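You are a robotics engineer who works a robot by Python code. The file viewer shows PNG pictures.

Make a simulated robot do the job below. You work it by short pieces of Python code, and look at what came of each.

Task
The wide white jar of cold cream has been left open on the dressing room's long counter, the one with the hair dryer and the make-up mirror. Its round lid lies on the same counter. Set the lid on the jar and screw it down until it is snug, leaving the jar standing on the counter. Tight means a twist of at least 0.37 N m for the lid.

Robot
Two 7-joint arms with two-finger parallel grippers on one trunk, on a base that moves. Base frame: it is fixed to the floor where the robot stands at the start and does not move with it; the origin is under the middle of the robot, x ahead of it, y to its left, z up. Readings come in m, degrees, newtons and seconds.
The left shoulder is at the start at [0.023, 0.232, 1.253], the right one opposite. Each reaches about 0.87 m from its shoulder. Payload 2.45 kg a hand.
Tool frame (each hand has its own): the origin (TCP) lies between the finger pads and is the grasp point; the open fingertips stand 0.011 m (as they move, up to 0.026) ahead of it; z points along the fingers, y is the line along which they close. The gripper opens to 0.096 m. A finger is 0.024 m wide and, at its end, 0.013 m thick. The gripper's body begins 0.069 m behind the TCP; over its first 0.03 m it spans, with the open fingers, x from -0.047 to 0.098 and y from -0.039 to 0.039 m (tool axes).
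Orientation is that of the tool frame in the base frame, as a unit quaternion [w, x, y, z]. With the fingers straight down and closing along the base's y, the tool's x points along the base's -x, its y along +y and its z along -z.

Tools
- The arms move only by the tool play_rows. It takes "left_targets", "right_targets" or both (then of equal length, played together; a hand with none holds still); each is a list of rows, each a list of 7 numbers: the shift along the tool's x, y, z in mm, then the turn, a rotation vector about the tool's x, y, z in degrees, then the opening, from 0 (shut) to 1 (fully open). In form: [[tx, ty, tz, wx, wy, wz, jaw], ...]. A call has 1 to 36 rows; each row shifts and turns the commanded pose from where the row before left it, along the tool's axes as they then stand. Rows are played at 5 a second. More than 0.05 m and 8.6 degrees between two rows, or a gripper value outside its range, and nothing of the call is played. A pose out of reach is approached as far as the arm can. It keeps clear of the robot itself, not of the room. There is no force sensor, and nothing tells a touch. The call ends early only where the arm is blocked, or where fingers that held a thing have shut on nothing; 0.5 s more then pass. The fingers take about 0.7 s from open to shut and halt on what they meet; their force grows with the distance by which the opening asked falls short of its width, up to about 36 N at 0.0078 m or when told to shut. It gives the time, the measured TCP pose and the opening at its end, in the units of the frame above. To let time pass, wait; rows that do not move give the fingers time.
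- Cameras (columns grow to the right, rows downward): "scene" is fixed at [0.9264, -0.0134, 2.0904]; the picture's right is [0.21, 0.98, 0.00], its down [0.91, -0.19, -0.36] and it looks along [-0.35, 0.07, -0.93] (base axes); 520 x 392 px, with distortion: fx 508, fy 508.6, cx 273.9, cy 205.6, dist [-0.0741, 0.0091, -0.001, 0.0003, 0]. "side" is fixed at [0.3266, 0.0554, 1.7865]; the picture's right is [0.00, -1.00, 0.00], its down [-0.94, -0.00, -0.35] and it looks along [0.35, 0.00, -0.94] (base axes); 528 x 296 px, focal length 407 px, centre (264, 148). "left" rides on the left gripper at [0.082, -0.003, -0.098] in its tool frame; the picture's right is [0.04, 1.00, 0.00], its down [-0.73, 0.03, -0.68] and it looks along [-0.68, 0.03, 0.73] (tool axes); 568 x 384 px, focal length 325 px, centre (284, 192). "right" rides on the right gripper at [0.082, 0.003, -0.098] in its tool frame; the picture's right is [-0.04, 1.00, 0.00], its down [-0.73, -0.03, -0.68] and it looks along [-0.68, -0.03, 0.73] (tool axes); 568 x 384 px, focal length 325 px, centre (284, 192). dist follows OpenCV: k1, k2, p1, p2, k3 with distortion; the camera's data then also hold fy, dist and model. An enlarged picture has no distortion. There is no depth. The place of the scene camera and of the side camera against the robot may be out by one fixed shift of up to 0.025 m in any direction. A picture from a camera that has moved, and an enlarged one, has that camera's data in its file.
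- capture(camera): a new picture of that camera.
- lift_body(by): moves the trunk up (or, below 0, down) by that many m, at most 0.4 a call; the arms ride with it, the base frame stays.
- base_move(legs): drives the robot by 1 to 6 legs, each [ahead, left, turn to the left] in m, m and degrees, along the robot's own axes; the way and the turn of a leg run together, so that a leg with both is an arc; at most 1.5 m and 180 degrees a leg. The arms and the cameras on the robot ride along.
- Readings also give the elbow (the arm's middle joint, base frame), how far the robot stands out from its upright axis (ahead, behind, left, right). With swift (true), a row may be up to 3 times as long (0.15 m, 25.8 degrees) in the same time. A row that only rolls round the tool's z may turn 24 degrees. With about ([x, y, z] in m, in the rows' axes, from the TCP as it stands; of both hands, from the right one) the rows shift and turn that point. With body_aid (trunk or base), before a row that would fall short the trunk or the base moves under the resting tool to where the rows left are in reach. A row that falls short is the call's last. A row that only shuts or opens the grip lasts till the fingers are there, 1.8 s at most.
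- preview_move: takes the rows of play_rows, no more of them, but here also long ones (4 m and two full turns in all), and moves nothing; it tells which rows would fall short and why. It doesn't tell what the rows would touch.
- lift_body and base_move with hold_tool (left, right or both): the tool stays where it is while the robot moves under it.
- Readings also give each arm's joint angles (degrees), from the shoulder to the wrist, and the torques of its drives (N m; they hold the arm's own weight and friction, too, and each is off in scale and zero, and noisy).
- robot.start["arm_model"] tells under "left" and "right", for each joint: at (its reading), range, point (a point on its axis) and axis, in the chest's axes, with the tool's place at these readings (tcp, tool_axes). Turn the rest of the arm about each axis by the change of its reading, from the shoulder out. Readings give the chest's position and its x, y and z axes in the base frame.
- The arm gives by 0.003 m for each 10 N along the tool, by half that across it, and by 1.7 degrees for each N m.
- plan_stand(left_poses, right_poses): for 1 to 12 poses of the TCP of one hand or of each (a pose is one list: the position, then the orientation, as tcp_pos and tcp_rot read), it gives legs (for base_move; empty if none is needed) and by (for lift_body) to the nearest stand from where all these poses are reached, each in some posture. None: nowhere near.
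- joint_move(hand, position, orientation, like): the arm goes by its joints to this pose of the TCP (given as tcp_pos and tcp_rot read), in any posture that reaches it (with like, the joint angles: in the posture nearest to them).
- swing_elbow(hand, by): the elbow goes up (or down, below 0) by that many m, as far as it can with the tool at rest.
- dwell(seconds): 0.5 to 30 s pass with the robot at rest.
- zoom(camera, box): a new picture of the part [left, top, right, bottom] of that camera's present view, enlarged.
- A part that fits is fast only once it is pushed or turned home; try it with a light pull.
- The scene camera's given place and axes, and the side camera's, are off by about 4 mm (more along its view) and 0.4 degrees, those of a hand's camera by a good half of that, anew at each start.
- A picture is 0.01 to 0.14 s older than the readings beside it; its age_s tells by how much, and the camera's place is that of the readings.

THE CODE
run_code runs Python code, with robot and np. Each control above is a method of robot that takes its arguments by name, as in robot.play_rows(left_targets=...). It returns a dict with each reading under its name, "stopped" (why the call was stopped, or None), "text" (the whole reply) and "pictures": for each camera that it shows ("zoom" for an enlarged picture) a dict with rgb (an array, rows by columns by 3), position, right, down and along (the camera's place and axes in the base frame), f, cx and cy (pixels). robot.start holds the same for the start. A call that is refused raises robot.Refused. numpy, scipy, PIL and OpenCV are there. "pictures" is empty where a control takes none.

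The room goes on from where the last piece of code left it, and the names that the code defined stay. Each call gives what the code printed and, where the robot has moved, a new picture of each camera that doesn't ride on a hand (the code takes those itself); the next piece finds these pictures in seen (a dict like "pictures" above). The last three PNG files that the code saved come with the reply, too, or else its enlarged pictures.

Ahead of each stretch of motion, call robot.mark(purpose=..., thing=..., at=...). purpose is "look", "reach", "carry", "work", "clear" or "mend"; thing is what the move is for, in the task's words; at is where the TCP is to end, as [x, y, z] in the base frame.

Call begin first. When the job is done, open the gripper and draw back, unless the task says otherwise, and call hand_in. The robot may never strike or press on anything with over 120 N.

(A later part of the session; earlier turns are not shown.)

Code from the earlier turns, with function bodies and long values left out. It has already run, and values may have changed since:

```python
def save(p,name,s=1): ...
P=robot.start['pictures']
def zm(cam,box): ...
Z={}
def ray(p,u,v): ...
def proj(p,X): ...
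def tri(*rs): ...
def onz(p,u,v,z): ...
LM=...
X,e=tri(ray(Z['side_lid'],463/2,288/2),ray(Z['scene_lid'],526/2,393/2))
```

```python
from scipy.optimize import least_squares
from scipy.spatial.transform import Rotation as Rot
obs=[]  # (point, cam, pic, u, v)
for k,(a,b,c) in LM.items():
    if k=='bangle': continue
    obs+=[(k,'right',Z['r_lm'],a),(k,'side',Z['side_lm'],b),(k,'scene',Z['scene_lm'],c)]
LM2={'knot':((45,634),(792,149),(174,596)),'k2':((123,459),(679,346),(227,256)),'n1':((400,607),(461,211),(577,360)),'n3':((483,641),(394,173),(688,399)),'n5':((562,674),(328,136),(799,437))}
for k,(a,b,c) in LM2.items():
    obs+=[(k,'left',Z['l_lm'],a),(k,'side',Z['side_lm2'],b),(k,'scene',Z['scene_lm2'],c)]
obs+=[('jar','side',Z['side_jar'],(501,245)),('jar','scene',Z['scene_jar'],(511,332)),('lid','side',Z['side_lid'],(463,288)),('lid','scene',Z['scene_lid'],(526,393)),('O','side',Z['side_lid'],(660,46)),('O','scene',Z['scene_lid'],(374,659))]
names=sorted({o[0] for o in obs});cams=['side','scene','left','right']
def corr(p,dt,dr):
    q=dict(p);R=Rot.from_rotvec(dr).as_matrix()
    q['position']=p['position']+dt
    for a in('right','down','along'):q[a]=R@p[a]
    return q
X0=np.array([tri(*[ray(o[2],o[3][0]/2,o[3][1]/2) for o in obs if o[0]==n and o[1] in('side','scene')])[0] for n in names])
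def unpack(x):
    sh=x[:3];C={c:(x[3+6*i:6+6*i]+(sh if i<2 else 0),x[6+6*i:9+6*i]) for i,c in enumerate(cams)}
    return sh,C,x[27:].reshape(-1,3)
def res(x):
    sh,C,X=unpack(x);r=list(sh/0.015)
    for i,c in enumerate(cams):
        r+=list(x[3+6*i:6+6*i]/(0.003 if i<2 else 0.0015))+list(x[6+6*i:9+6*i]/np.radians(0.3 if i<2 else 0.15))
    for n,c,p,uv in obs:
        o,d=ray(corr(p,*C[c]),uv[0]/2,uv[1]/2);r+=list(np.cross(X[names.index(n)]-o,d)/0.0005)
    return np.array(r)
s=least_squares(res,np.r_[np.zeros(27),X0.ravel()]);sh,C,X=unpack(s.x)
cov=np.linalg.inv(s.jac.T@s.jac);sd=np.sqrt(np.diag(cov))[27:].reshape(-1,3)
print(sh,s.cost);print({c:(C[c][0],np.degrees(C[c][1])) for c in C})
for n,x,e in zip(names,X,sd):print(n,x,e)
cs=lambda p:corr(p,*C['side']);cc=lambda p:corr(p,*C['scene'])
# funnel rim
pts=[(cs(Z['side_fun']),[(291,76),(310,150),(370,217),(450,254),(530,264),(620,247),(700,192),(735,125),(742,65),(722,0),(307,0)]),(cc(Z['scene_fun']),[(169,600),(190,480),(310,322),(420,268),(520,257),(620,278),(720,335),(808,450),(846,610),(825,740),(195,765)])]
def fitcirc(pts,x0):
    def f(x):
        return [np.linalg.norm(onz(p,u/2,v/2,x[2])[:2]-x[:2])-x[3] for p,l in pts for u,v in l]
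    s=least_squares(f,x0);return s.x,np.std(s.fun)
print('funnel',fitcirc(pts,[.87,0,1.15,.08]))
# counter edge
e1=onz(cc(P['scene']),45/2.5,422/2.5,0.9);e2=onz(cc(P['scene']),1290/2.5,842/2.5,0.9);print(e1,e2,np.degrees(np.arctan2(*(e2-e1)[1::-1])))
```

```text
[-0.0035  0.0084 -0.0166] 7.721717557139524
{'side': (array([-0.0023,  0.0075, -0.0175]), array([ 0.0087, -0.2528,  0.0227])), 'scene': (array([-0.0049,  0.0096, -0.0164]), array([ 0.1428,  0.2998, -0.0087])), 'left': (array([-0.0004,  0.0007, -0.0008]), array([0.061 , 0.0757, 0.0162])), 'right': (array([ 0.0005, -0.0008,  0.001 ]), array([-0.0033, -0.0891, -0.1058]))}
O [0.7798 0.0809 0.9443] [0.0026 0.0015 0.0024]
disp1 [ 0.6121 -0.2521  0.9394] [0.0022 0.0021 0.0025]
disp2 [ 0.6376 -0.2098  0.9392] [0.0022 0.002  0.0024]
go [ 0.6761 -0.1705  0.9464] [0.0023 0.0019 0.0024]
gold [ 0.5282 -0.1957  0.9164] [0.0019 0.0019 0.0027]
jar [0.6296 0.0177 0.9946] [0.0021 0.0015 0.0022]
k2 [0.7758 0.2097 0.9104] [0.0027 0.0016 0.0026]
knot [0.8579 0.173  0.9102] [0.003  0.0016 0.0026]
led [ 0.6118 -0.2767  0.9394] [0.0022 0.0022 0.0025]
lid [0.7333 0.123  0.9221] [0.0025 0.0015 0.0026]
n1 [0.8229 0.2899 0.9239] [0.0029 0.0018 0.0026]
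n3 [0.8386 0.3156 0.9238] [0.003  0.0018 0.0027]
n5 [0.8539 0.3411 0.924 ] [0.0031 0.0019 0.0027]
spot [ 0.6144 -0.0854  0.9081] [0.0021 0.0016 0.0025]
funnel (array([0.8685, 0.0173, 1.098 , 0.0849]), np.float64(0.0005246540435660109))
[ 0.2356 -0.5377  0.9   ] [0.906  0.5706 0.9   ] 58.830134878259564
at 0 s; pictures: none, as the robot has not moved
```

```python
Z['side_lh']=zm('side',[20,90,170,230]);Z['scene_lh']=zm('scene',[340,70,470,195]);Z['scene_rh']=zm('scene',[85,45,200,155])
save(Z['side_lh'],'a.png',2);save(Z['scene_lh'],'b.png',2);save(Z['scene_rh'],'c.png',2)
def q2R(q):return Rot.from_quat([q[1],q[2],q[3],q[0]]).as_matrix()
def R2q(R):
    q=Rot.from_matrix(R).as_quat();return [float(q[3]),float(q[0]),float(q[1]),float(q[2])]
Rz=lambda a:Rot.from_euler('z',a,degrees=True).as_matrix()
Ry=lambda a:Rot.from_euler('y',a,degrees=True).as_matrix()
RD=np.diag([-1.,1,-1])
down=lambda yaw:Rz(yaw)@RD
def sideR(yaw,pitch=0,camup=True):
    R=np.array([[0,0,1.],[0,-1,0],[1,0,0]]) if camup else np.array([[0,0,1.],[0,1,0],[-1,0,0]])
    return Rz(yaw)@Ry(pitch)@R
pose=lambda p,R:[float(x) for x in p]+R2q(R)
r=robot.plan_stand(left_poses=[pose([.733,.123,.925],down(-31)),pose([.63,.018,1.0],down(-31))],right_poses=[pose([.63,.018,.94],sideR(-31)),pose([.55,.066,.94],sideR(-31))])
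print(r['text'] if r else r)
print('stool foot',onz(cc(P['scene']),1208/2.5,726/2.5,0),'wheel L',onz(cc(P['scene']),725/2.5,570/2.5,0.05),'rear',onz(cc(P['scene']),630/2.5,262/2.5,0.1),'side cab',onz(cc(P['scene']),275/2.5,495/2.5,0.0),onz(cc(P['scene']),465/2.5,130/2.5,0.0))
n_=np.array([np.cos(np.radians(-31.17)),np.sin(np.radians(-31.17)),0]);t_=np.array([-n_[1],n_[0],0])
print('edge n',onz(cc(Z['scene_jar']),0,26/2,.909)@n_,onz(cc(Z['scene_jar']),520,376/2,.909)@n_,'jar',X[names.index('jar')]@n_,X[names.index('jar')]@t_,'lid',X[names.index('lid')]@n_,X[names.index('lid')]@t_)
```

```text
legs: [[0.225, 0.0, 0.0]]
by: 0.0
stool foot [0.683  0.9428 0.    ] wheel L [0.2622 0.2081 0.05  ] rear [-0.3313  0.1632  0.1   ] side cab [-0.0556 -0.5379  0.    ] [-0.7685 -0.0931  0.    ]
edge n 0.4823770619046918 0.4822249632051543 jar 0.5295651591600697 0.34097953772978634 lid 0.5637824440703071 0.48481659491224727
at 0 s; pictures: scene, side, a.png, b.png, c.png
```

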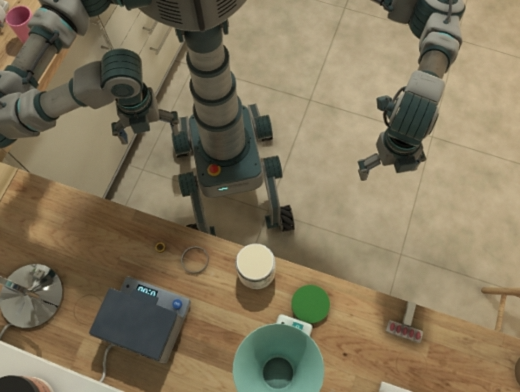

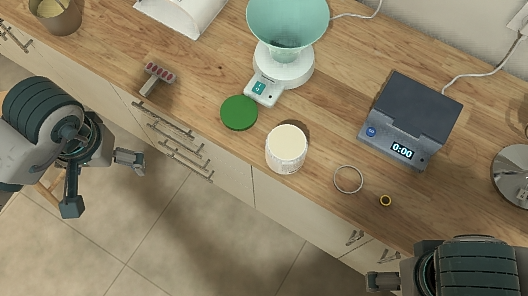

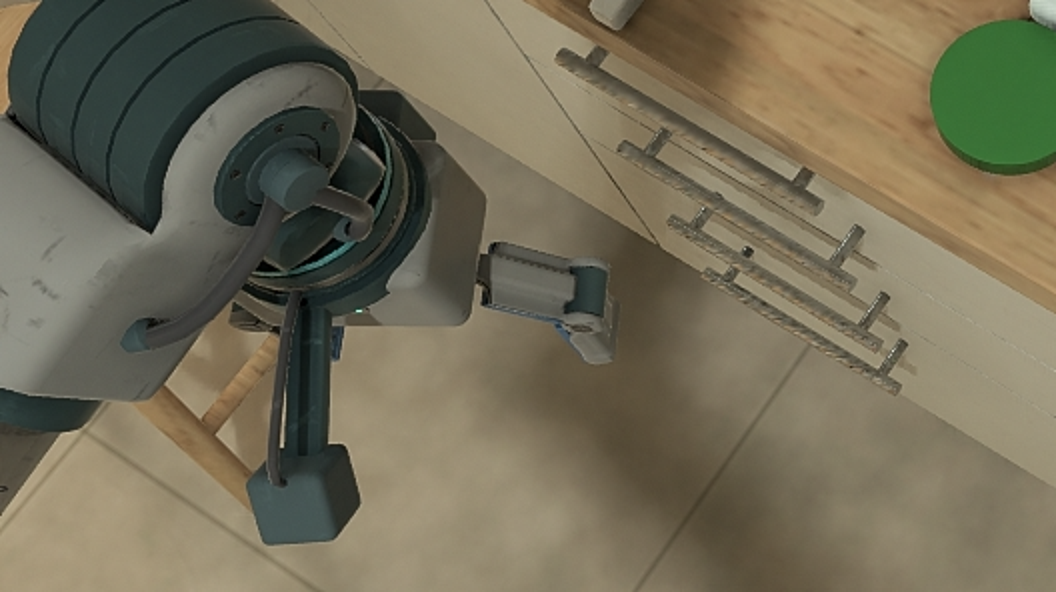

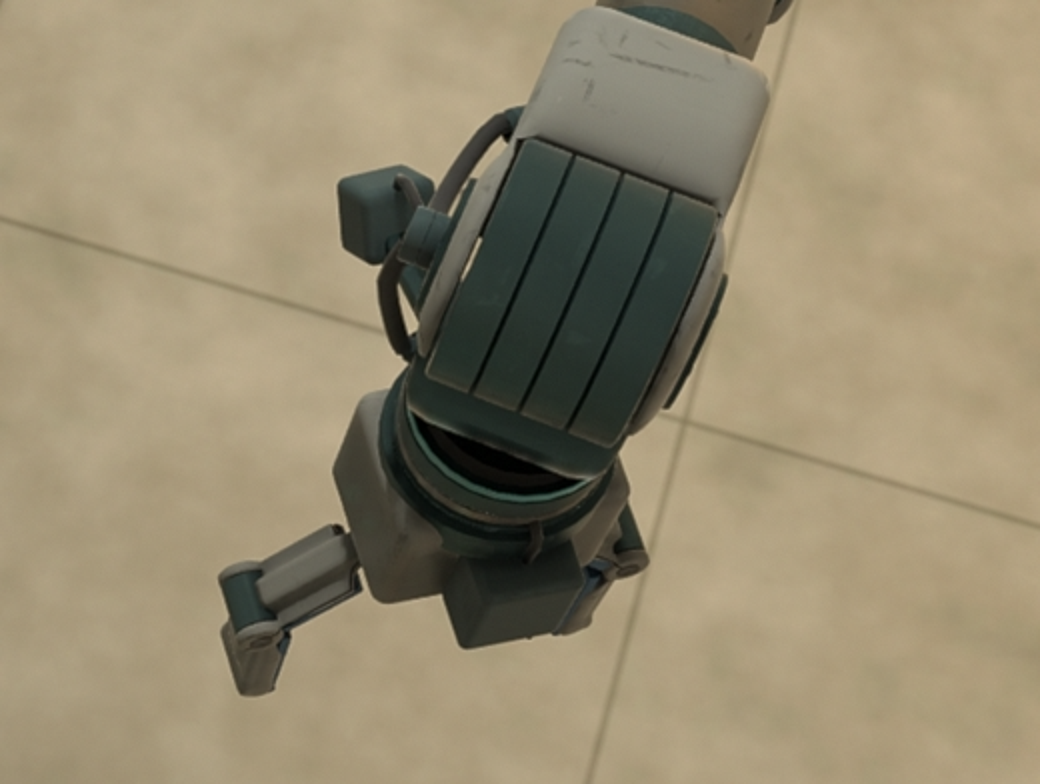

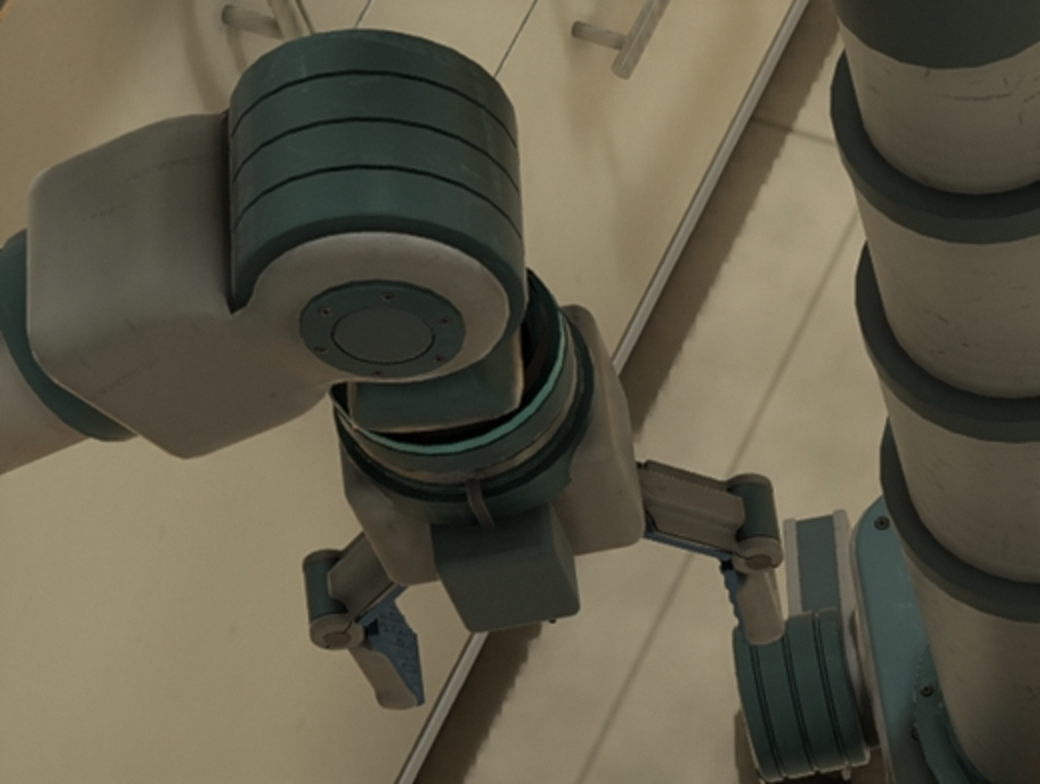

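```python
def cur(r,h):return np.array(r[h+'_tcp_pos'],float),q2R(r[h+'_tcp_rot'])
def torows(p0,R0,path):
    rows=[]
    for p,R,j in path:
        d=R0.T@(np.array(p)-p0)*1000;w=Rot.from_matrix(R0.T@R).as_rotvec(degrees=True)
        rows.append([float(x) for x in d]+[float(x) for x in w]+[float(j)]);p0,R0=np.array(p),R
    return rows
def slerp(R0,R1,s):return R0@Rot.from_rotvec(Rot.from_matrix(R0.T@R1).as_rotvec()*s).as_matrix()
def lin(p0,R0,p1,R1,n,j,ease=False):
    ss=np.arange(1,n+1)/n
    if ease: ss=(1-np.cos(np.pi*ss))/2
    return [(np.array(p0)+(np.array(p1)-p0)*s,slerp(R0,R1,s),j) for s in ss]
r0=robot.start
pl,Rl=cur(r0,'left');pr,Rr=cur(r0,'right')
def test(n0,t0,yl,yj,ya,zr=.945,sweep=330):
    jar=np.array([.5296-n0,.341-t0,0]);lid=np.array([.5638-n0,.4848-t0,0])
    RR=sideR(ya);pg=jar+[0,0,zr];pp=pg-RR[:,2]*.09
    L=[(pl+(lid+[0,0,1.02]-pl)*s,down(yl*s),1) for s in np.arange(1,7)/6]
    Rg=lin(pr,Rr,pp,RR,6,1)
    L+=[(lid+[0,0,.926],down(yl),1),(lid+[0,0,1.03],down(yl),1),(jar+[0,0,1.03],down(yj),1),(jar+[0,0,1.0],down(yj),.93)]
    Rg+=[(pp,RR,1),(pp,RR,1),(pg,RR,1),(pg,RR,.93)]
    for a in np.linspace(0,sweep,12)[1:]:
        L.append((jar+[0,0,.997],down(yj-a),.93));Rg.append((pg,RR,.93))
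    r=robot.preview_move(left_targets=torows(pl,Rl,L),right_targets=torows(pr,Rr,Rg));print((n0,t0,yl,yj,ya),r['text'])
    return r
r=test(.03,.30,305,295,20);print(r.keys())
r=test(.03,.30,315,305,20)
r=test(.03,.30,325,315,20)
```

```text
(0.03, 0.3, 305, 295, 20) right hand would fall short: row 9, 10, 11, 12, 13, 14, 15, 16, 17, 18, 19, 20, 21 (row 9: the arm would meet the robot's body; short by 0.031 m and 0.0 degrees; another posture of the arm reaches the last pose; with body_aid the robot looks for a place from which the rows are in reach)
dict_keys(['stopped', 'text', 'right hand would fall short', 'pictures'])
(0.03, 0.3, 315, 305, 20) left hand would fall short: row 6, 8, 9, 10, 11 (row 6: joint 6, 7 at its end (1 is at the shoulder); short by 0.004 m and 6.0 degrees; another posture of the arm reaches the last pose; with body_aid the robot looks for a place from which the rows are in reach)
right hand would fall short: row 9, 10, 11, 12, 13, 14, 15, 16, 17, 18, 19, 20, 21 (row 9: the arm would meet the robot's body; short by 0.031 m and 0.0 degrees; another posture of the arm reaches the last pose; with body_aid the robot looks for a place from which the rows are in reach)
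(0.03, 0.3, 325, 315, 20) left hand would fall short: row 6, 7, 8, 9, 10, 11 (row 6: joint 6, 7 at its end (1 is at the shoulder); short by 0.009 m and 16.0 degrees; another posture of the arm reaches the last pose; with body_aid the robot looks for a place from which the rows are in reach)
right hand would fall short: row 9, 10, 11, 12, 13, 14, 15, 16, 17, 18, 19, 20, 21 (row 9: the arm would meet the robot's body; short by 0.031 m and 0.0 degrees; another posture of the arm reaches the last pose; with body_aid the robot looks for a place from which the rows are in reach)
at 0 s; pictures: scene, side
```

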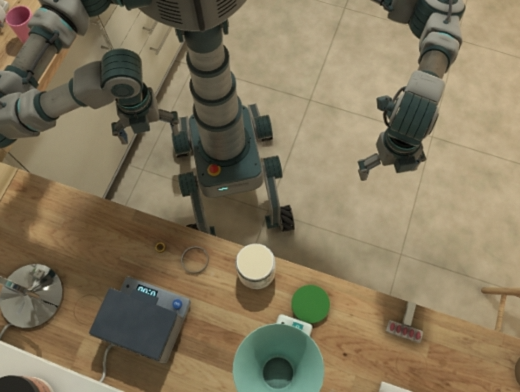

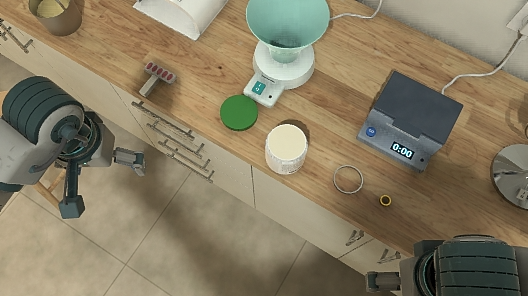

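```python
def test(n0,t0,yl,yj,ya,zr=.945,sweep=330,pitch=0,camup=True,ronly=False,zl=.997):
    jar=np.array([.5296-n0,.341-t0,0]);lid=np.array([.5638-n0,.4848-t0,0])
    RR=sideR(ya,pitch,camup);pg=jar+[0,0,zr];pp=pg-RR[:,2]*.09
    L=[(pl+(lid+[0,0,1.02]-pl)*s,down(yl*s),1) for s in np.arange(1,7)/6]
    Rg=lin(pr,Rr,pp,RR,6,1)
    L+=[(lid+[0,0,.926],down(yl),1),(lid+[0,0,1.03],down(yl),.93),(jar+[0,0,1.03],down(yj),.93),(jar+[0,0,zl+.003],down(yj),.93)]
    Rg+=[(pp,RR,1),(pp,RR,1),(pg,RR,1),(pg,RR,.93)]
    for a in np.linspace(0,sweep,23)[1:]:
        L.append((jar+[0,0,zl],down(yj-a),.93));Rg.append((pg,RR,.93))
    if ronly:r=robot.preview_move(right_targets=torows(pr,Rr,Rg))
    else:r=robot.preview_move(left_targets=torows(pl,Rl,L),right_targets=torows(pr,Rr,Rg))
    print((n0,t0,yl,yj,ya,zr,pitch,camup,ronly),r['text'][:260])
    return r
r=test(.03,.30,305,295,20,ronly=True)
r=test(.03,.30,305,295,20,camup=False)
r=test(.03,.30,305,295,10,camup=False)
r=test(.03,.36,305,295,10,camup=False)
r=test(.03,.36,305,295,0,camup=False)
r=test(.03,.36,305,295,10,camup=False,pitch=15)
r=test(.03,.36,305,295,20,zr=.935)
r=test(.03,.36,305,295,20,zr=.935,pitch=-10)
```

```text
(0.03, 0.3, 305, 295, 20, 0.945, 0, True, True) right hand would fall short: row 9, 10, 11, 12, 13, 14, 15, 16, 17, 18, 19, 20, 21, 22, 23, 24, 25, 26, 27, 28, 29, 30, 31, 32 (row 9: the arm would meet the robot's body; short by 0.02 m and 0.0 degrees; another posture of the arm reaches the last pose; with 
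(0.03, 0.3, 305, 295, 20, 0.945, 0, False, False) left hand would fall short: row 9 (row 9: joint 6, 7 at its end (1 is at the shoulder); short by 0.087 m and 5.0 degrees; another posture of the arm reaches the last pose; with body_aid the robot looks for a place from which the rows are in reach)
right hand w
(0.03, 0.3, 305, 295, 10, 0.945, 0, False, False) left hand would fall short: row 9 (row 9: joint 6, 7 at its end (1 is at the shoulder); short by 0.087 m and 5.0 degrees; another posture of the arm reaches the last pose; with body_aid the robot looks for a place from which the rows are in reach)
right hand w
(0.03, 0.36, 305, 295, 10, 0.945, 0, False, False) right hand would fall short: row 3, 4, 5, 6, 7, 8, 9, 10, 11, 12, 13, 14, 15, 16, 17, 18, 19, 20, 21, 22, 23, 24, 25, 26, 27, 28, 29, 30, 31, 32 (row 3: joint 4 at its end (1 is at the shoulder); short by 0.03 m and 12.0 degrees; another posture of the arm rea
(0.03, 0.36, 305, 295, 0, 0.945, 0, False, False) right hand would fall short: row 6, 7, 8, 9, 10, 11, 12, 13, 14, 15, 16, 17, 18, 19, 20, 21, 22, 23, 24, 25, 26, 27, 28, 29, 30, 31, 32 (row 6: joint 3, 5, 6 at its end (1 is at the shoulder); short by 0.029 m and 11.0 degrees; another posture of the arm reach
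(0.03, 0.36, 305, 295, 10, 0.945, 15, False, False) right hand would fall short: row 6, 7, 8, 9, 10, 11, 12, 13, 14, 15, 16, 17, 18, 19, 20, 21, 22, 23, 24, 25, 26, 27, 28, 29, 30, 31, 32 (row 6: joint 3, 5 at its end (1 is at the shoulder); short by 0.027 m and 9.0 degrees; another posture of the arm reaches t
(0.03, 0.36, 305, 295, 20, 0.935, 0, True, False) every row is in reach
(0.03, 0.36, 305, 295, 20, 0.935, -10, True, False) every row is in reach
at 0 s; pictures: scene, side
```

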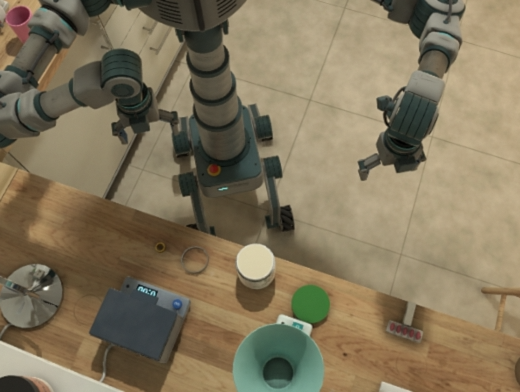

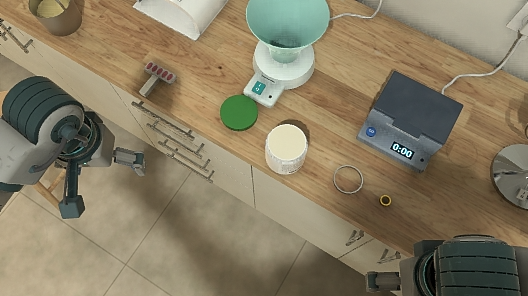

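```python
for n0,t0 in[(0,.36),(0,.39),(.03,.39),(.06,.39),(.03,.42),(.0,.42),(.06,.42)]:
    r=test(n0,t0,305,295,20,zr=.94)
r=test(.03,.39,305,295,20,zr=.94,zl=.95)
r=test(.03,.39,305,295,20,zr=.94,zl=.985)
r=test(.03,.39,305,295,15,zr=.94)
r=test(.03,.39,305,295,20,zr=.95)
```

```text
(0, 0.36, 305, 295, 20, 0.94, 0, True, False) every row is in reach
(0, 0.39, 305, 295, 20, 0.94, 0, True, False) every row is in reach
(0.03, 0.39, 305, 295, 20, 0.94, 0, True, False) every row is in reach
(0.06, 0.39, 305, 295, 20, 0.94, 0, True, False) left hand would fall short: row 7, 8 (row 7: joint 3, 7 at its end (1 is at the shoulder); short by 0.072 m and 1.0 degrees; another posture of the arm reaches the last pose; with body_aid the robot looks for a place from which the rows are in reach)
(0.03, 0.42, 305, 295, 20, 0.94, 0, True, False) every row is in reach
(0.0, 0.42, 305, 295, 20, 0.94, 0, True, False) every row is in reach
(0.06, 0.42, 305, 295, 20, 0.94, 0, True, False) left hand would fall short: row 7, 8 (row 7: joint 3, 7 at its end (1 is at the shoulder); short by 0.084 m and 1.0 degrees; another posture of the arm reaches the last pose; with body_aid the robot looks for a place from which the rows are in reach)
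(0.03, 0.39, 305, 295, 20, 0.94, 0, True, False) every row is in reach
(0.03, 0.39, 305, 295, 20, 0.94, 0, True, False) every row is in reach
(0.03, 0.39, 305, 295, 15, 0.94, 0, True, False) every row is in reach
(0.03, 0.39, 305, 295, 20, 0.95, 0, True, False) every row is in reach
at 0 s; pictures: scene, side
```

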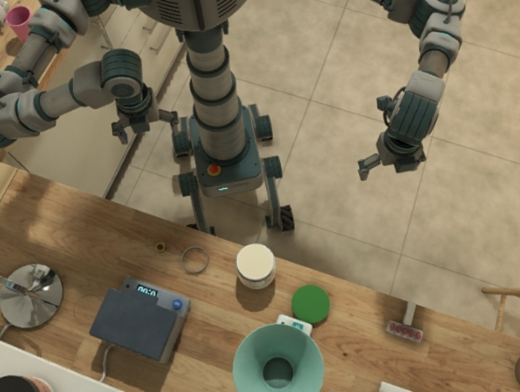

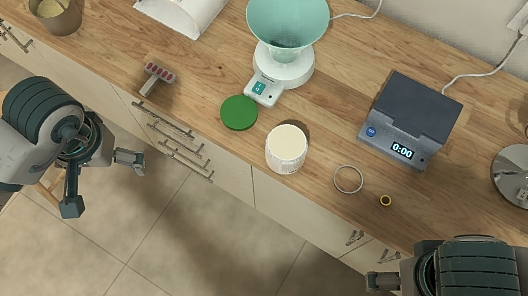

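```python
D=0.012*n_+0.38*t_;th=np.radians(-31.17)
V=np.array([[np.sin(th),-(1-np.cos(th))],[1-np.cos(th),np.sin(th)]])/th
al=np.linalg.solve(V,D[:2]);print(D,al)
robot.mark(purpose='reach',thing='lid of the cold cream jar',at=[0.733,0.123,0.927])
r1=robot.base_move(legs=[[float(al[0]),float(al[1]),-31.17]])
print(r1['text'])
for k,v in r1['pictures'].items():print(k,{a:b for a,b in v.items() if a!='rgb'})
cap=lambda c:robot.capture(camera=c)['pictures'][c]
L1=cap('left');R1=cap('right');save(L1,'a.png',2);save(R1,'b.png',2)
```

```text
[0.2069 0.3189 0.    ] [0.1151 0.3673]
t: 2.3
left_tcp_pos: [0.8331, 0.3244, 1.1337]
left_tcp_rot: [-0.002, 0.268, 0.964, -0.001]
left_opening: 0.096
left_joint angles: [90.8, 49.8, -74.4, 87.6, -90.9, 105.7, -142.3]
left_joint torques: [20.97, -3.26, 9.42, 1.95, -0.08, -0.21, 0.0]
left_elbow: [0.6858, 0.5884, 1.2627]
right_tcp_pos: [0.4368, 0.0134, 1.1455]
right_tcp_rot: [-0.001, 0.268, 0.963, -0.002]
right_opening: 0.0963
right_joint angles: [81.8, 42.2, -60.0, 127.4, -80.5, 112.8, -94.6]
right_joint torques: [10.53, 2.24, 6.15, 0.11, -0.03, -0.01, -0.15]
right_elbow: [0.2337, -0.2099, 1.2247]
trunk travel left (down, up): [-0.42, 0.147]
robot x, y, heading: [0.2128, 0.3218, -30.9]
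stands out: [0.586, 0.304, 0.562, 0.509]
chest position: [0.2224, 0.3262, 1.2513]
chest axes: [[0.8559, -0.5168, -0.0177], [0.5167, 0.8561, -0.0087], [0.0196, -0.0017, 0.9998]]
at 2 s; pictures: scene, side, a.png, b.png
```

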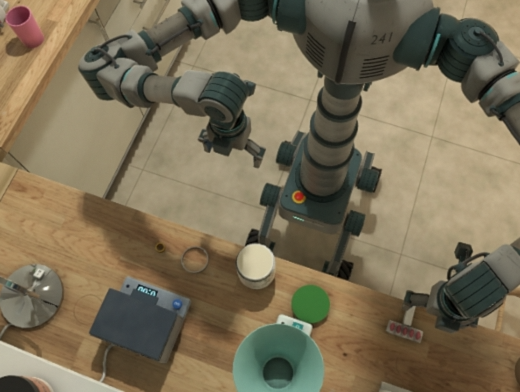

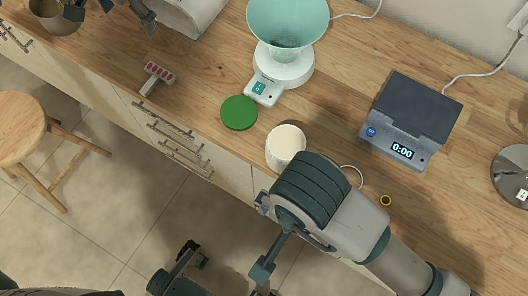

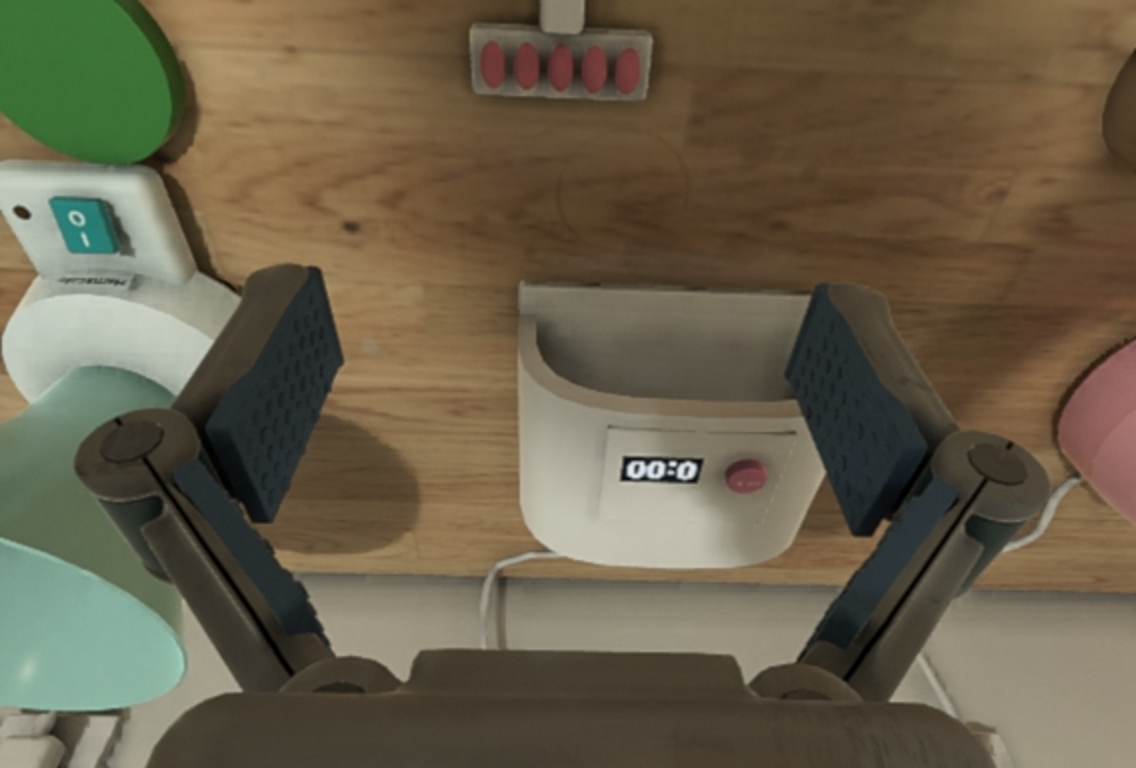

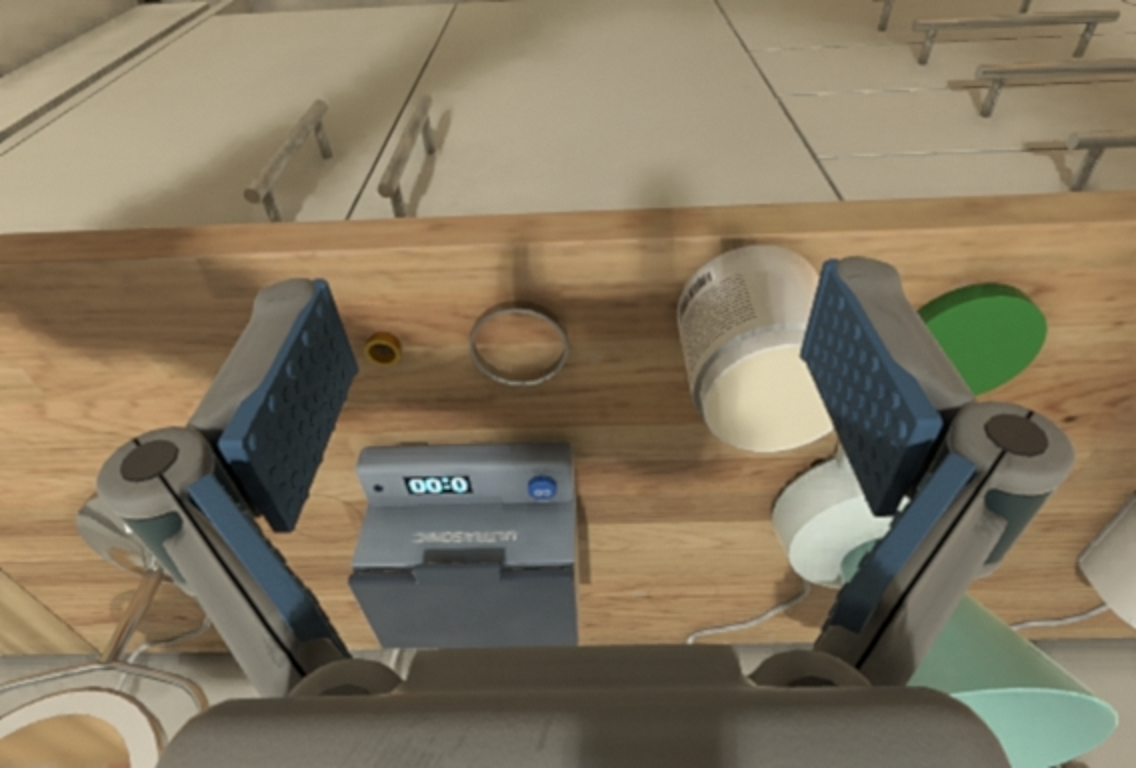

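```python
Z['l1']=zm('left',[0,0,340,150]);Z['r1']=zm('right',[160,140,310,265]);Z['r1j']=zm('right',[325,105,555,240])
save(Z['l1'],'a.png',2);save(Z['r1'],'b.png',2);save(Z['r1j'],'c.png',2)
print(L1['position'],Z['l1']['position'])
```

```text
[0.763  0.363  1.2308] [0.763  0.363  1.2308]
at 2 s; pictures: a.png, b.png, c.png
```

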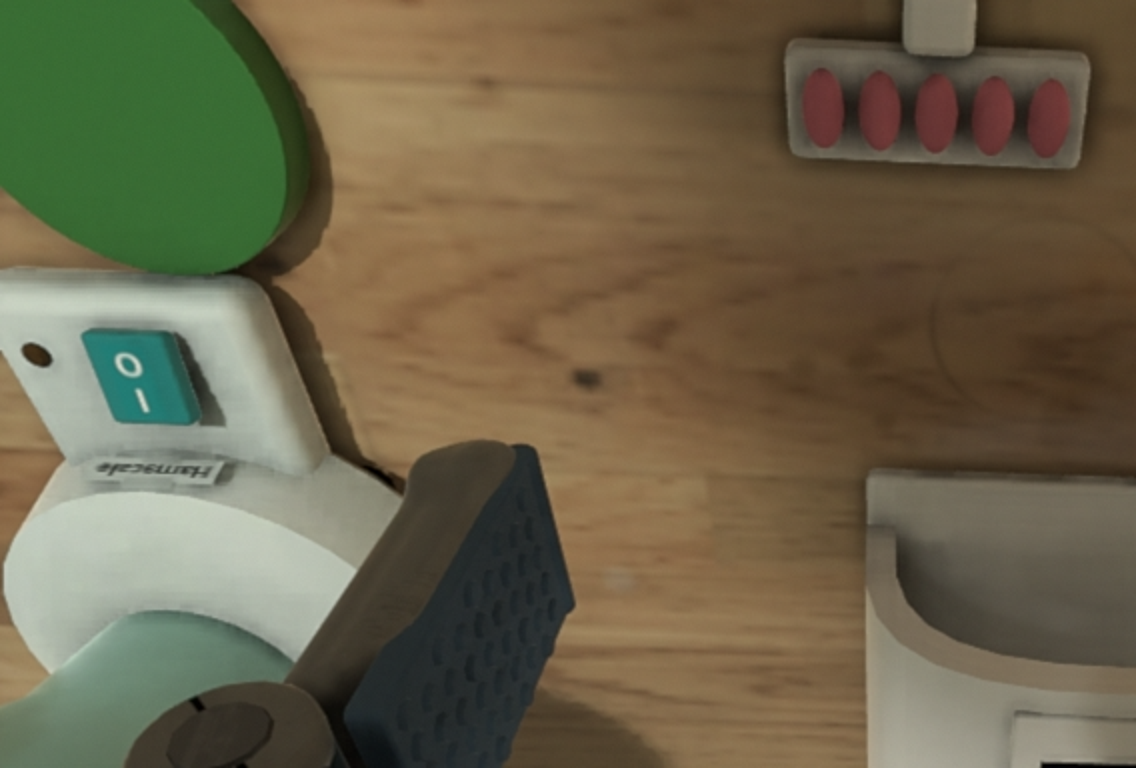

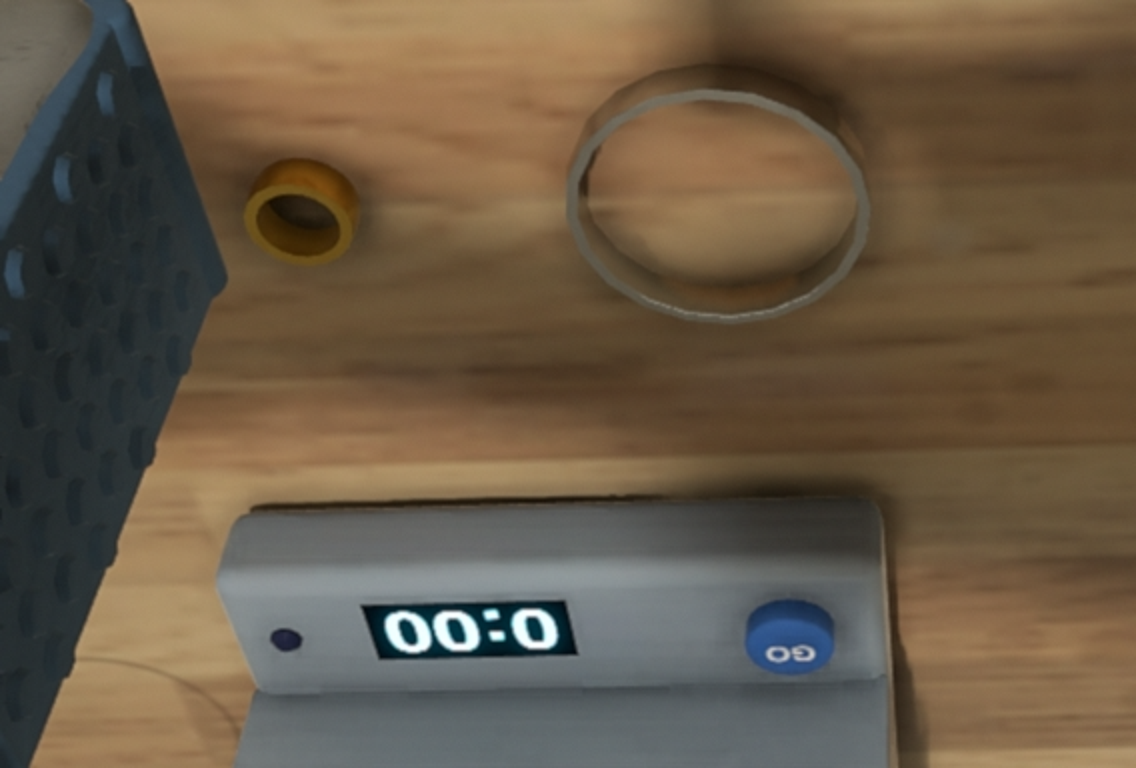

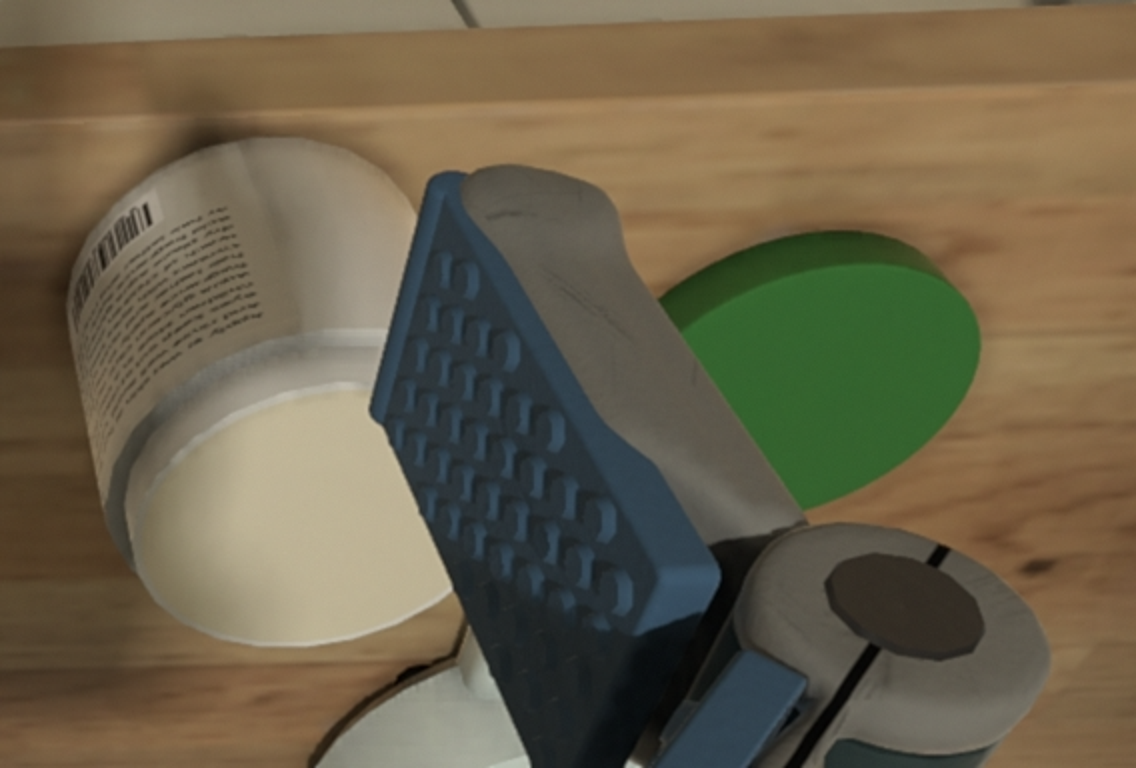

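```python
PO=[(n,c,'s0',p,uv) for n,c,p,uv in obs if n not in('jar','lid')]
for n,uv in {'O':(128,365),'knot':(586,379),'k2':(486,83),'n1':(823,108),'n3':(936,113),'n5':(1049,118)}.items():PO.append((n,'left','s1',Z['l1'],uv))
for n,uv in {'gold':(299,225),'go':(791,654),'led':(286,640),'disp1':(361,605),'disp2':(566,600)}.items():PO.append((n,'right','s1',Z['r1'],uv))
PO.append(('knot','right','s1',Z['r1j'],(1039,567)))
# circle observations: (circle, cam, view, pic, [uv at 2x])
CO=[('lidtop','side','s0',Z['side_lid'],[(258,290),(463,103),(667,290),(463,473),(317,157)]),
('lidtop','scene','s0',Z['scene_lid'],[(302,390),(526,170),(750,395),(526,617)]),
('lidbot','side','s0',Z['side_lid'],[(463,499)]),
('rim','side','s0',Z['side_jar'],[(327,245),(500,82),(676,245),(500,407)]),
('rim','scene','s0',Z['scene_jar'],[(299,332),(512,124),(723,332),(512,540)]),
('rim','right','s1',Z['r1j'],[(340,382),(290,646),(131,540),(420,611)]),
('lidtop','right','s1',Z['r1j'],[(981,345),(870,263),(860,490),(700,318)]),
('lidbot','right','s1',Z['r1j'],[(840,230)]),
('lidtop','left','s1',Z['l1'],[(180,274),(286,175),(50,229)]),
('lidbot','left','s1',Z['l1'],[(309,160)]),
('jarbot','right','s1',Z['r1j'],[(275,137),(130,192)]),
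('jarbot','side','s0',Z['side_jar'],[(490,534)]),
('jarbot','scene','s0',Z['scene_jar'],[(525,655)]),
]
def bundle(PO,CO,verbose=True):
    names=sorted({o[0] for o in PO});views=sorted({(o[1],o[2]) for o in PO+CO if o[1] in('left','right')})
    X0=np.array([tri(*[ray(o[3],o[4][0]/2,o[4][1]/2) for o in PO if o[0]==n])[0] for n in names])
    sig=np.r_[[.015]*3,[.003]*3,[np.radians(.3)]*3,[.003]*3,[np.radians(.3)]*3,[.0015]*3,[np.radians(.17)]*3,[.0015]*3,[np.radians(.17)]*3,[.004,.004,np.radians(.3)],np.tile([.0005]*3+[np.radians(.1)]*3,len(views))]
    N=len(sig)
    def cam(x,c,v,p):
        i=cams.index(c);dt=x[3+6*i:6+6*i];dr=x[6+6*i:9+6*i]
        if i<2:return corr(p,dt+x[:3],dr)
        B=np.c_[p['right'],p['down'],p['along']];dt=B@dt;dr=B@dr
        if (c,v) in views:
            k=30+6*views.index((c,v));dt=dt+x[k:k+3];dr=dr+x[k+3:k+6]
        if v=='s0':
            w=np.array([0,0,x[29]]);dt=dt+[x[27],x[28],0]+np.cross(w,p['position']);dr=dr+w
        return corr(p,dt,dr)
    G0=np.array([.909,.733,.123,.923,.0445,.63,.018,.995,.0405,.045])
    def res(x):
        r=list(x[:N]/sig);g=x[N:N+10];X=x[N+10:].reshape(-1,3)
        circ={'lidtop':(g[1],g[2],g[3],g[4]),'lidbot':(g[1],g[2],g[0],g[4]),'rim':(g[5],g[6],g[7],g[8]),'jarbot':(g[5],g[6],g[0],g[9])}
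        for n,c,v,p,uv in PO:
            o,d=ray(cam(x,c,v,p),uv[0]/2,uv[1]/2);r+=list(np.cross(X[names.index(n)]-o,d)/0.0005)
        for n in names:
            if n in('knot','k2','spot') or n.startswith('w'):r.append((X[names.index(n)][2]-g[0])/.0002)
        for n,c,v,p,l in CO:
            q=cam(x,c,v,p);a=circ[n]
            for u,vv in l:r.append((np.linalg.norm(onz(q,u/2,vv/2,a[2])[:2]-a[:2])-a[3])/.0004)
        return np.array(r)
    s=least_squares(res,np.r_[np.zeros(N),G0,X0.ravel()],x_scale=1e-3)
    sd=np.sqrt(np.diag(np.linalg.inv(s.jac.T@s.jac)))
    if verbose:
        print('cost',s.cost,len(s.fun));print('zc,lid xyz r,jar xyz r,rb',s.x[N:N+10],'\n sd',sd[N:N+10]);print('odo',s.x[27:30])
        for i,c in enumerate(cams):print(c,s.x[3+6*i:6+6*i],np.degrees(s.x[6+6*i:9+6*i]))
        for i,v in enumerate(views):print(v,s.x[30+6*i:33+6*i],np.degrees(s.x[33+6*i:36+6*i]))
    return s.x[N:N+10],(lambda c,v,p:cam(s.x,c,v,p)),dict(zip(names,s.x[N+10:].reshape(-1,3)))
G,CAM,XX=bundle(PO,CO)
lid=G[1:4];jar=G[5:8]
print('funnel',fitcirc([(CAM('side','s0',Z['side_fun']),pts[0][1]),(CAM('scene','s0',Z['scene_fun']),pts[1][1])],[.87,0,1.1,.08]))
q=CAM('scene','s0',Z['scene_jar']);print('edge n',onz(q,0,13,G[0])@n_,'jar',jar@n_,jar@t_,'lid',lid@n_,lid@t_)
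q=CAM('scene','s0',Z['scene_lid'])
for uv in[(543,665),(520,628),(185,516)]:
    a=onz(q,uv[0]/2,uv[1]/2,G[0]+.022)-lid;print('panel',a@n_,a@t_)
```

```text
cost 20.715166674086408 233
zc,lid xyz r,jar xyz r,rb [0.9099 0.7351 0.1232 0.9242 0.0439 0.6318 0.0174 0.9973 0.0399 0.0426] 
 sd [0.0021 0.0015 0.0014 0.002  0.0002 0.0013 0.0015 0.0017 0.0002 0.0003]
odo [ 0.0013  0.0003 -0.0001]
side [ 0.0006 -0.0007 -0.0006] [-0.0078 -0.0941  0.1321]
scene [-0.0006  0.001   0.    ] [0.1847 0.4176 0.0496]
left [ 0.0006 -0.0008 -0.0001] [0.0799 0.0968 0.037 ]
right [-0.0007  0.001   0.0001] [-0.263  -0.1371  0.188 ]
('left', 's0') [ 0.0001  0.0001 -0.    ] [ 0.0304 -0.0067  0.0326]
('left', 's1') [-0.0002  0.     -0.    ] [ 0.0199  0.0296 -0.0195]
('right', 's0') [-0.     -0.0001  0.0001] [-0.0048 -0.0172 -0.0335]
('right', 's1') [ 0.0001 -0.     -0.0001] [-0.0297 -0.069  -0.0461]
funnel (array([0.8713, 0.0174, 1.0987, 0.085 ]), np.float64(0.0006141536149815911))
edge n 0.4841216539801008 jar 0.5315940608349778 0.3419188563630488 lid 0.5652166887549797 0.4859408265547805
panel 0.050486392355576025 0.018971438519159747
panel 0.04529801393023953 0.012687405974580115
panel 0.04636888856725488 -0.05491983790375496
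at 2 s; pictures: none, as the robot has not moved
```

```python
H=-31.17
pl,Rl=cur(r1,'left');pr,Rr=cur(r1,'right')
RR=sideR(H+18);ZR=.944
pg=np.r_[jar[:2],ZR];pp=pg-RR[:,2]*.085
YL=H+8
N=28
def prof(n,ramp=4):
    v=np.minimum(np.minimum(np.arange(1,n+1),np.arange(n,0,-1)),ramp).astype(float);return np.cumsum(v)/v.sum()
def bez(P_,s):
    P_=[np.array(p,float) for p in P_]
    while len(P_)>1:P_=[a+(b-a)*s for a,b in zip(P_,P_[1:])]
    return P_[0]
pa=np.r_[lid[:2],.965]
Lp=[(bez([pl,np.r_[lid[:2]-n_[:2]*.015,1.09],pa],s),slerp(Rl,down(YL),s),1) for s in prof(N)]
Rp=[(bez([pr,pp-RR[:,2]*.02+[0,0,.03],pp],s),slerp(Rr,RR,s),1) for s in prof(N)]
lr=torows(pl,Rl,Lp);rr=torows(pr,Rr,Rp)
print(np.abs(np.linalg.norm(np.array(rr)[:,3:6],axis=1)).max())
for p,R,_ in Rp[::4]:print(p@n_,p@t_,p[2],'z',R[:,2]@n_,R[:,2]@t_,R[2,2],'x',R[:,0]@n_,R[:,0]@t_,R[2,0])
print(robot.preview_move(left_targets=torows(pl,Rl,Lp+[(np.r_[lid[:2],.926],down(YL),1)]),right_targets=torows(pr,Rr,Rp+[(pg,RR,1)]))['text'])
```

```text
6.700661547694245
0.36809992739376635 0.23897603781901264 1.14208415 z -0.003947055936749094 0.016194205978560746 -0.9998610745709406 x -0.9998037719182166 0.019346023812117353 0.004260166753507599
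0.3840858194096673 0.2563952431995601 1.1002534 z -0.005083205167315422 0.28215333090742095 -0.9593558562301449 x -0.958481289270896 0.27215439781709455 0.08512110118187818
0.4016307240392745 0.2747835728602146 1.055335 z 0.090285322462037 0.5656276125973003 -0.8197035832637333 x -0.8180545962982435 0.5115458864841802 0.2628830224575791
0.4168252403765089 0.2898056213112989 1.0176614 z 0.2722229018712513 0.7441737784794976 -0.6100000648527362 x -0.6079852893142011 0.6243874845689029 0.4904020361817893
0.42966936842137016 0.301461388552813 0.9872325999999999 z 0.5016366031302623 0.7794276116902971 -0.37530429858275177 x -0.3734109628995654 0.5864329165000093 0.7187911290713823
0.44016310817385856 0.30975087458475686 0.9640486 z 0.7292323014219877 0.663814120653185 -0.16604536664487135 x -0.1647346054622128 0.40583748078625753 0.8989763339222412
0.4483064596339739 0.31467407940713044 0.9481094 z 0.9061065062493334 0.42217517761225987 -0.02718673832373585 x -0.026794508496674745 0.12140572092532811 0.9922412535472523
every row is in reach
at 2 s; pictures: scene, side
```

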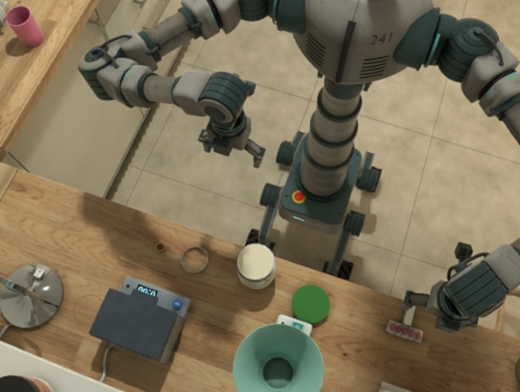

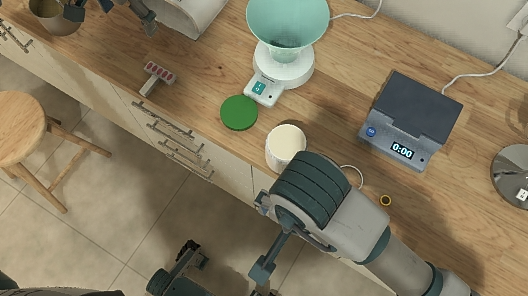

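```python
from scipy.spatial import cKDTree
def box(x,y,z,st=.005):
    g=[np.linspace(a,b,max(2,int(abs(b-a)/st)+1)) for a,b in(x,y,z)]
    return np.array(np.meshgrid(*g)).reshape(3,-1).T
GP=[box((-.032,.032),(-.042,.042),(-.15,-.069),.008),box((-.047,-.03),(-.02,.02),(-.13,-.08)),box((.068,.112),(-.018,.018),(-.13,-.085)),box((.03,.08),(-.008,.008),(-.145,-.10)),box((-.05,.05),(-.05,.05),(-.255,-.15),.01)]
for sg in(1,-1):
    GP+=[box((-.012,.012),(sg*.048,sg*.062),(-.03,.012)),box((-.015,.015),(sg*.05,sg*.072),(-.042,-.02))]
    for s in np.linspace(0,1,8):GP.append(box((-.013,.013),(-.007,.007),(-.007,.007))+[0,sg*(.06-.04*s),-.032-.042*s])
GP=np.vstack(GP)
def clear(p,R):
    W=GP@R.T+p;out={}
    out['counter']=np.min(np.hypot(np.maximum(.484-W@n_,0),np.maximum(W[:,2]-G[0],0)))
    out['jar']=np.min(np.hypot(np.maximum(np.linalg.norm(W[:,:2]-jar[:2],axis=1)-.0445,0),np.maximum(W[:,2]-jar[2],0)))
    rf=np.interp(W[:,2],[.91,.96,.965,1.0,1.099],[.085,.08,.035,.04,.085])
    out['funnel']=np.min(np.hypot(np.maximum(np.linalg.norm(W[:,:2]-[.8713,.0174],axis=1)-rf,0),np.maximum(W[:,2]-1.099,0)))
    return out
def chk(Lp,Rp):
    for nm,pth in(('L',Lp),('R',Rp)):
        c=[clear(p,R) for p,R,_ in pth];print(nm,{k:round(float(min(x[k] for x in c)),4) for k in c[0]})
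    d=[cKDTree(GP@a[1].T+a[0]).query(GP@b[1].T+b[0])[0].min() for a,b in zip(Lp,Rp)];print('hands',round(min(d),4),int(np.argmin(d)))
    return min(d)
N=25
Lp=[(bez([pl,np.r_[lid[:2]-n_[:2]*.015,1.09],pa],s),slerp(Rl,down(YL),s),1) for s in prof(N)]
Rp=[(bez([pr,pp-RR[:,2]*.04+[0,0,.03],pp],s),slerp(Rr,RR,s),1) for s in prof(N)]
d=chk(Lp,Rp)
ok=d>.03 and min(min(clear(p,R).values()) for p,R,_ in Lp+Rp)>.02
print(ok)
if ok:
    robot.mark(purpose='reach',thing='lid (left hand) and jar of cold cream (right hand)',at=[float(lid[0]),float(lid[1]),0.927])
    r2=robot.play_rows(left_targets=torows(pl,Rl,Lp),right_targets=torows(pr,Rr,Rp));print(r2['text']);print(pa,pp)
    L2=cap('left');R2=cap('right');save(L2,'a.png',2);save(R2,'b.png',2)
```

```text
L {'counter': 0.0431, 'jar': 0.0315, 'funnel': 0.0357}
R {'counter': 0.0222, 'jar': 0.0324, 'funnel': 0.2234}
hands 0.1206 24
True
t: 8.4
left_tcp_pos: [0.7329, 0.1208, 0.9663]
left_tcp_rot: [0.002, 0.202, 0.979, 0.002]
left_opening: 0.096
left_joint angles: [77.6, 23.1, -82.5, 79.1, -102.6, 90.1, -116.9]
left_joint torques: [23.19, -2.08, 9.71, 2.53, -0.03, -0.2, -0.04]
left_elbow: [0.6773, 0.4358, 1.1829]
right_tcp_pos: [0.5454, 0.0359, 0.9452]
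right_tcp_rot: [0.079, 0.702, -0.082, 0.703]
right_opening: 0.0963
right_joint angles: [-21.2, -5.8, -13.6, 119.8, -145.8, 12.9, -43.6]
right_joint torques: [2.04, -5.42, -0.71, 6.84, 0.07, -1.2, -0.09]
right_elbow: [0.0435, 0.1995, 0.9254]
left joints allow a turn about the tool's z of: [50.0, -300.0]
right joints allow a turn about the tool's z of: [60.0, -150.0]
trunk travel left (down, up): [-0.42, 0.147]
robot x, y, heading: [0.2128, 0.3218, -30.9]
stands out: [0.603, 0.301, 0.413, 0.293]
chest position: [0.2174, 0.3193, 1.2516]
chest axes: [[0.856, -0.5167, -0.0158], [0.5167, 0.8562, -0.0006], [0.0139, -0.0077, 0.9999]]
[0.7351 0.1232 0.965 ] [0.5491 0.0368 0.944 ]
at 8 s; pictures: scene, side, a.png, b.png
```

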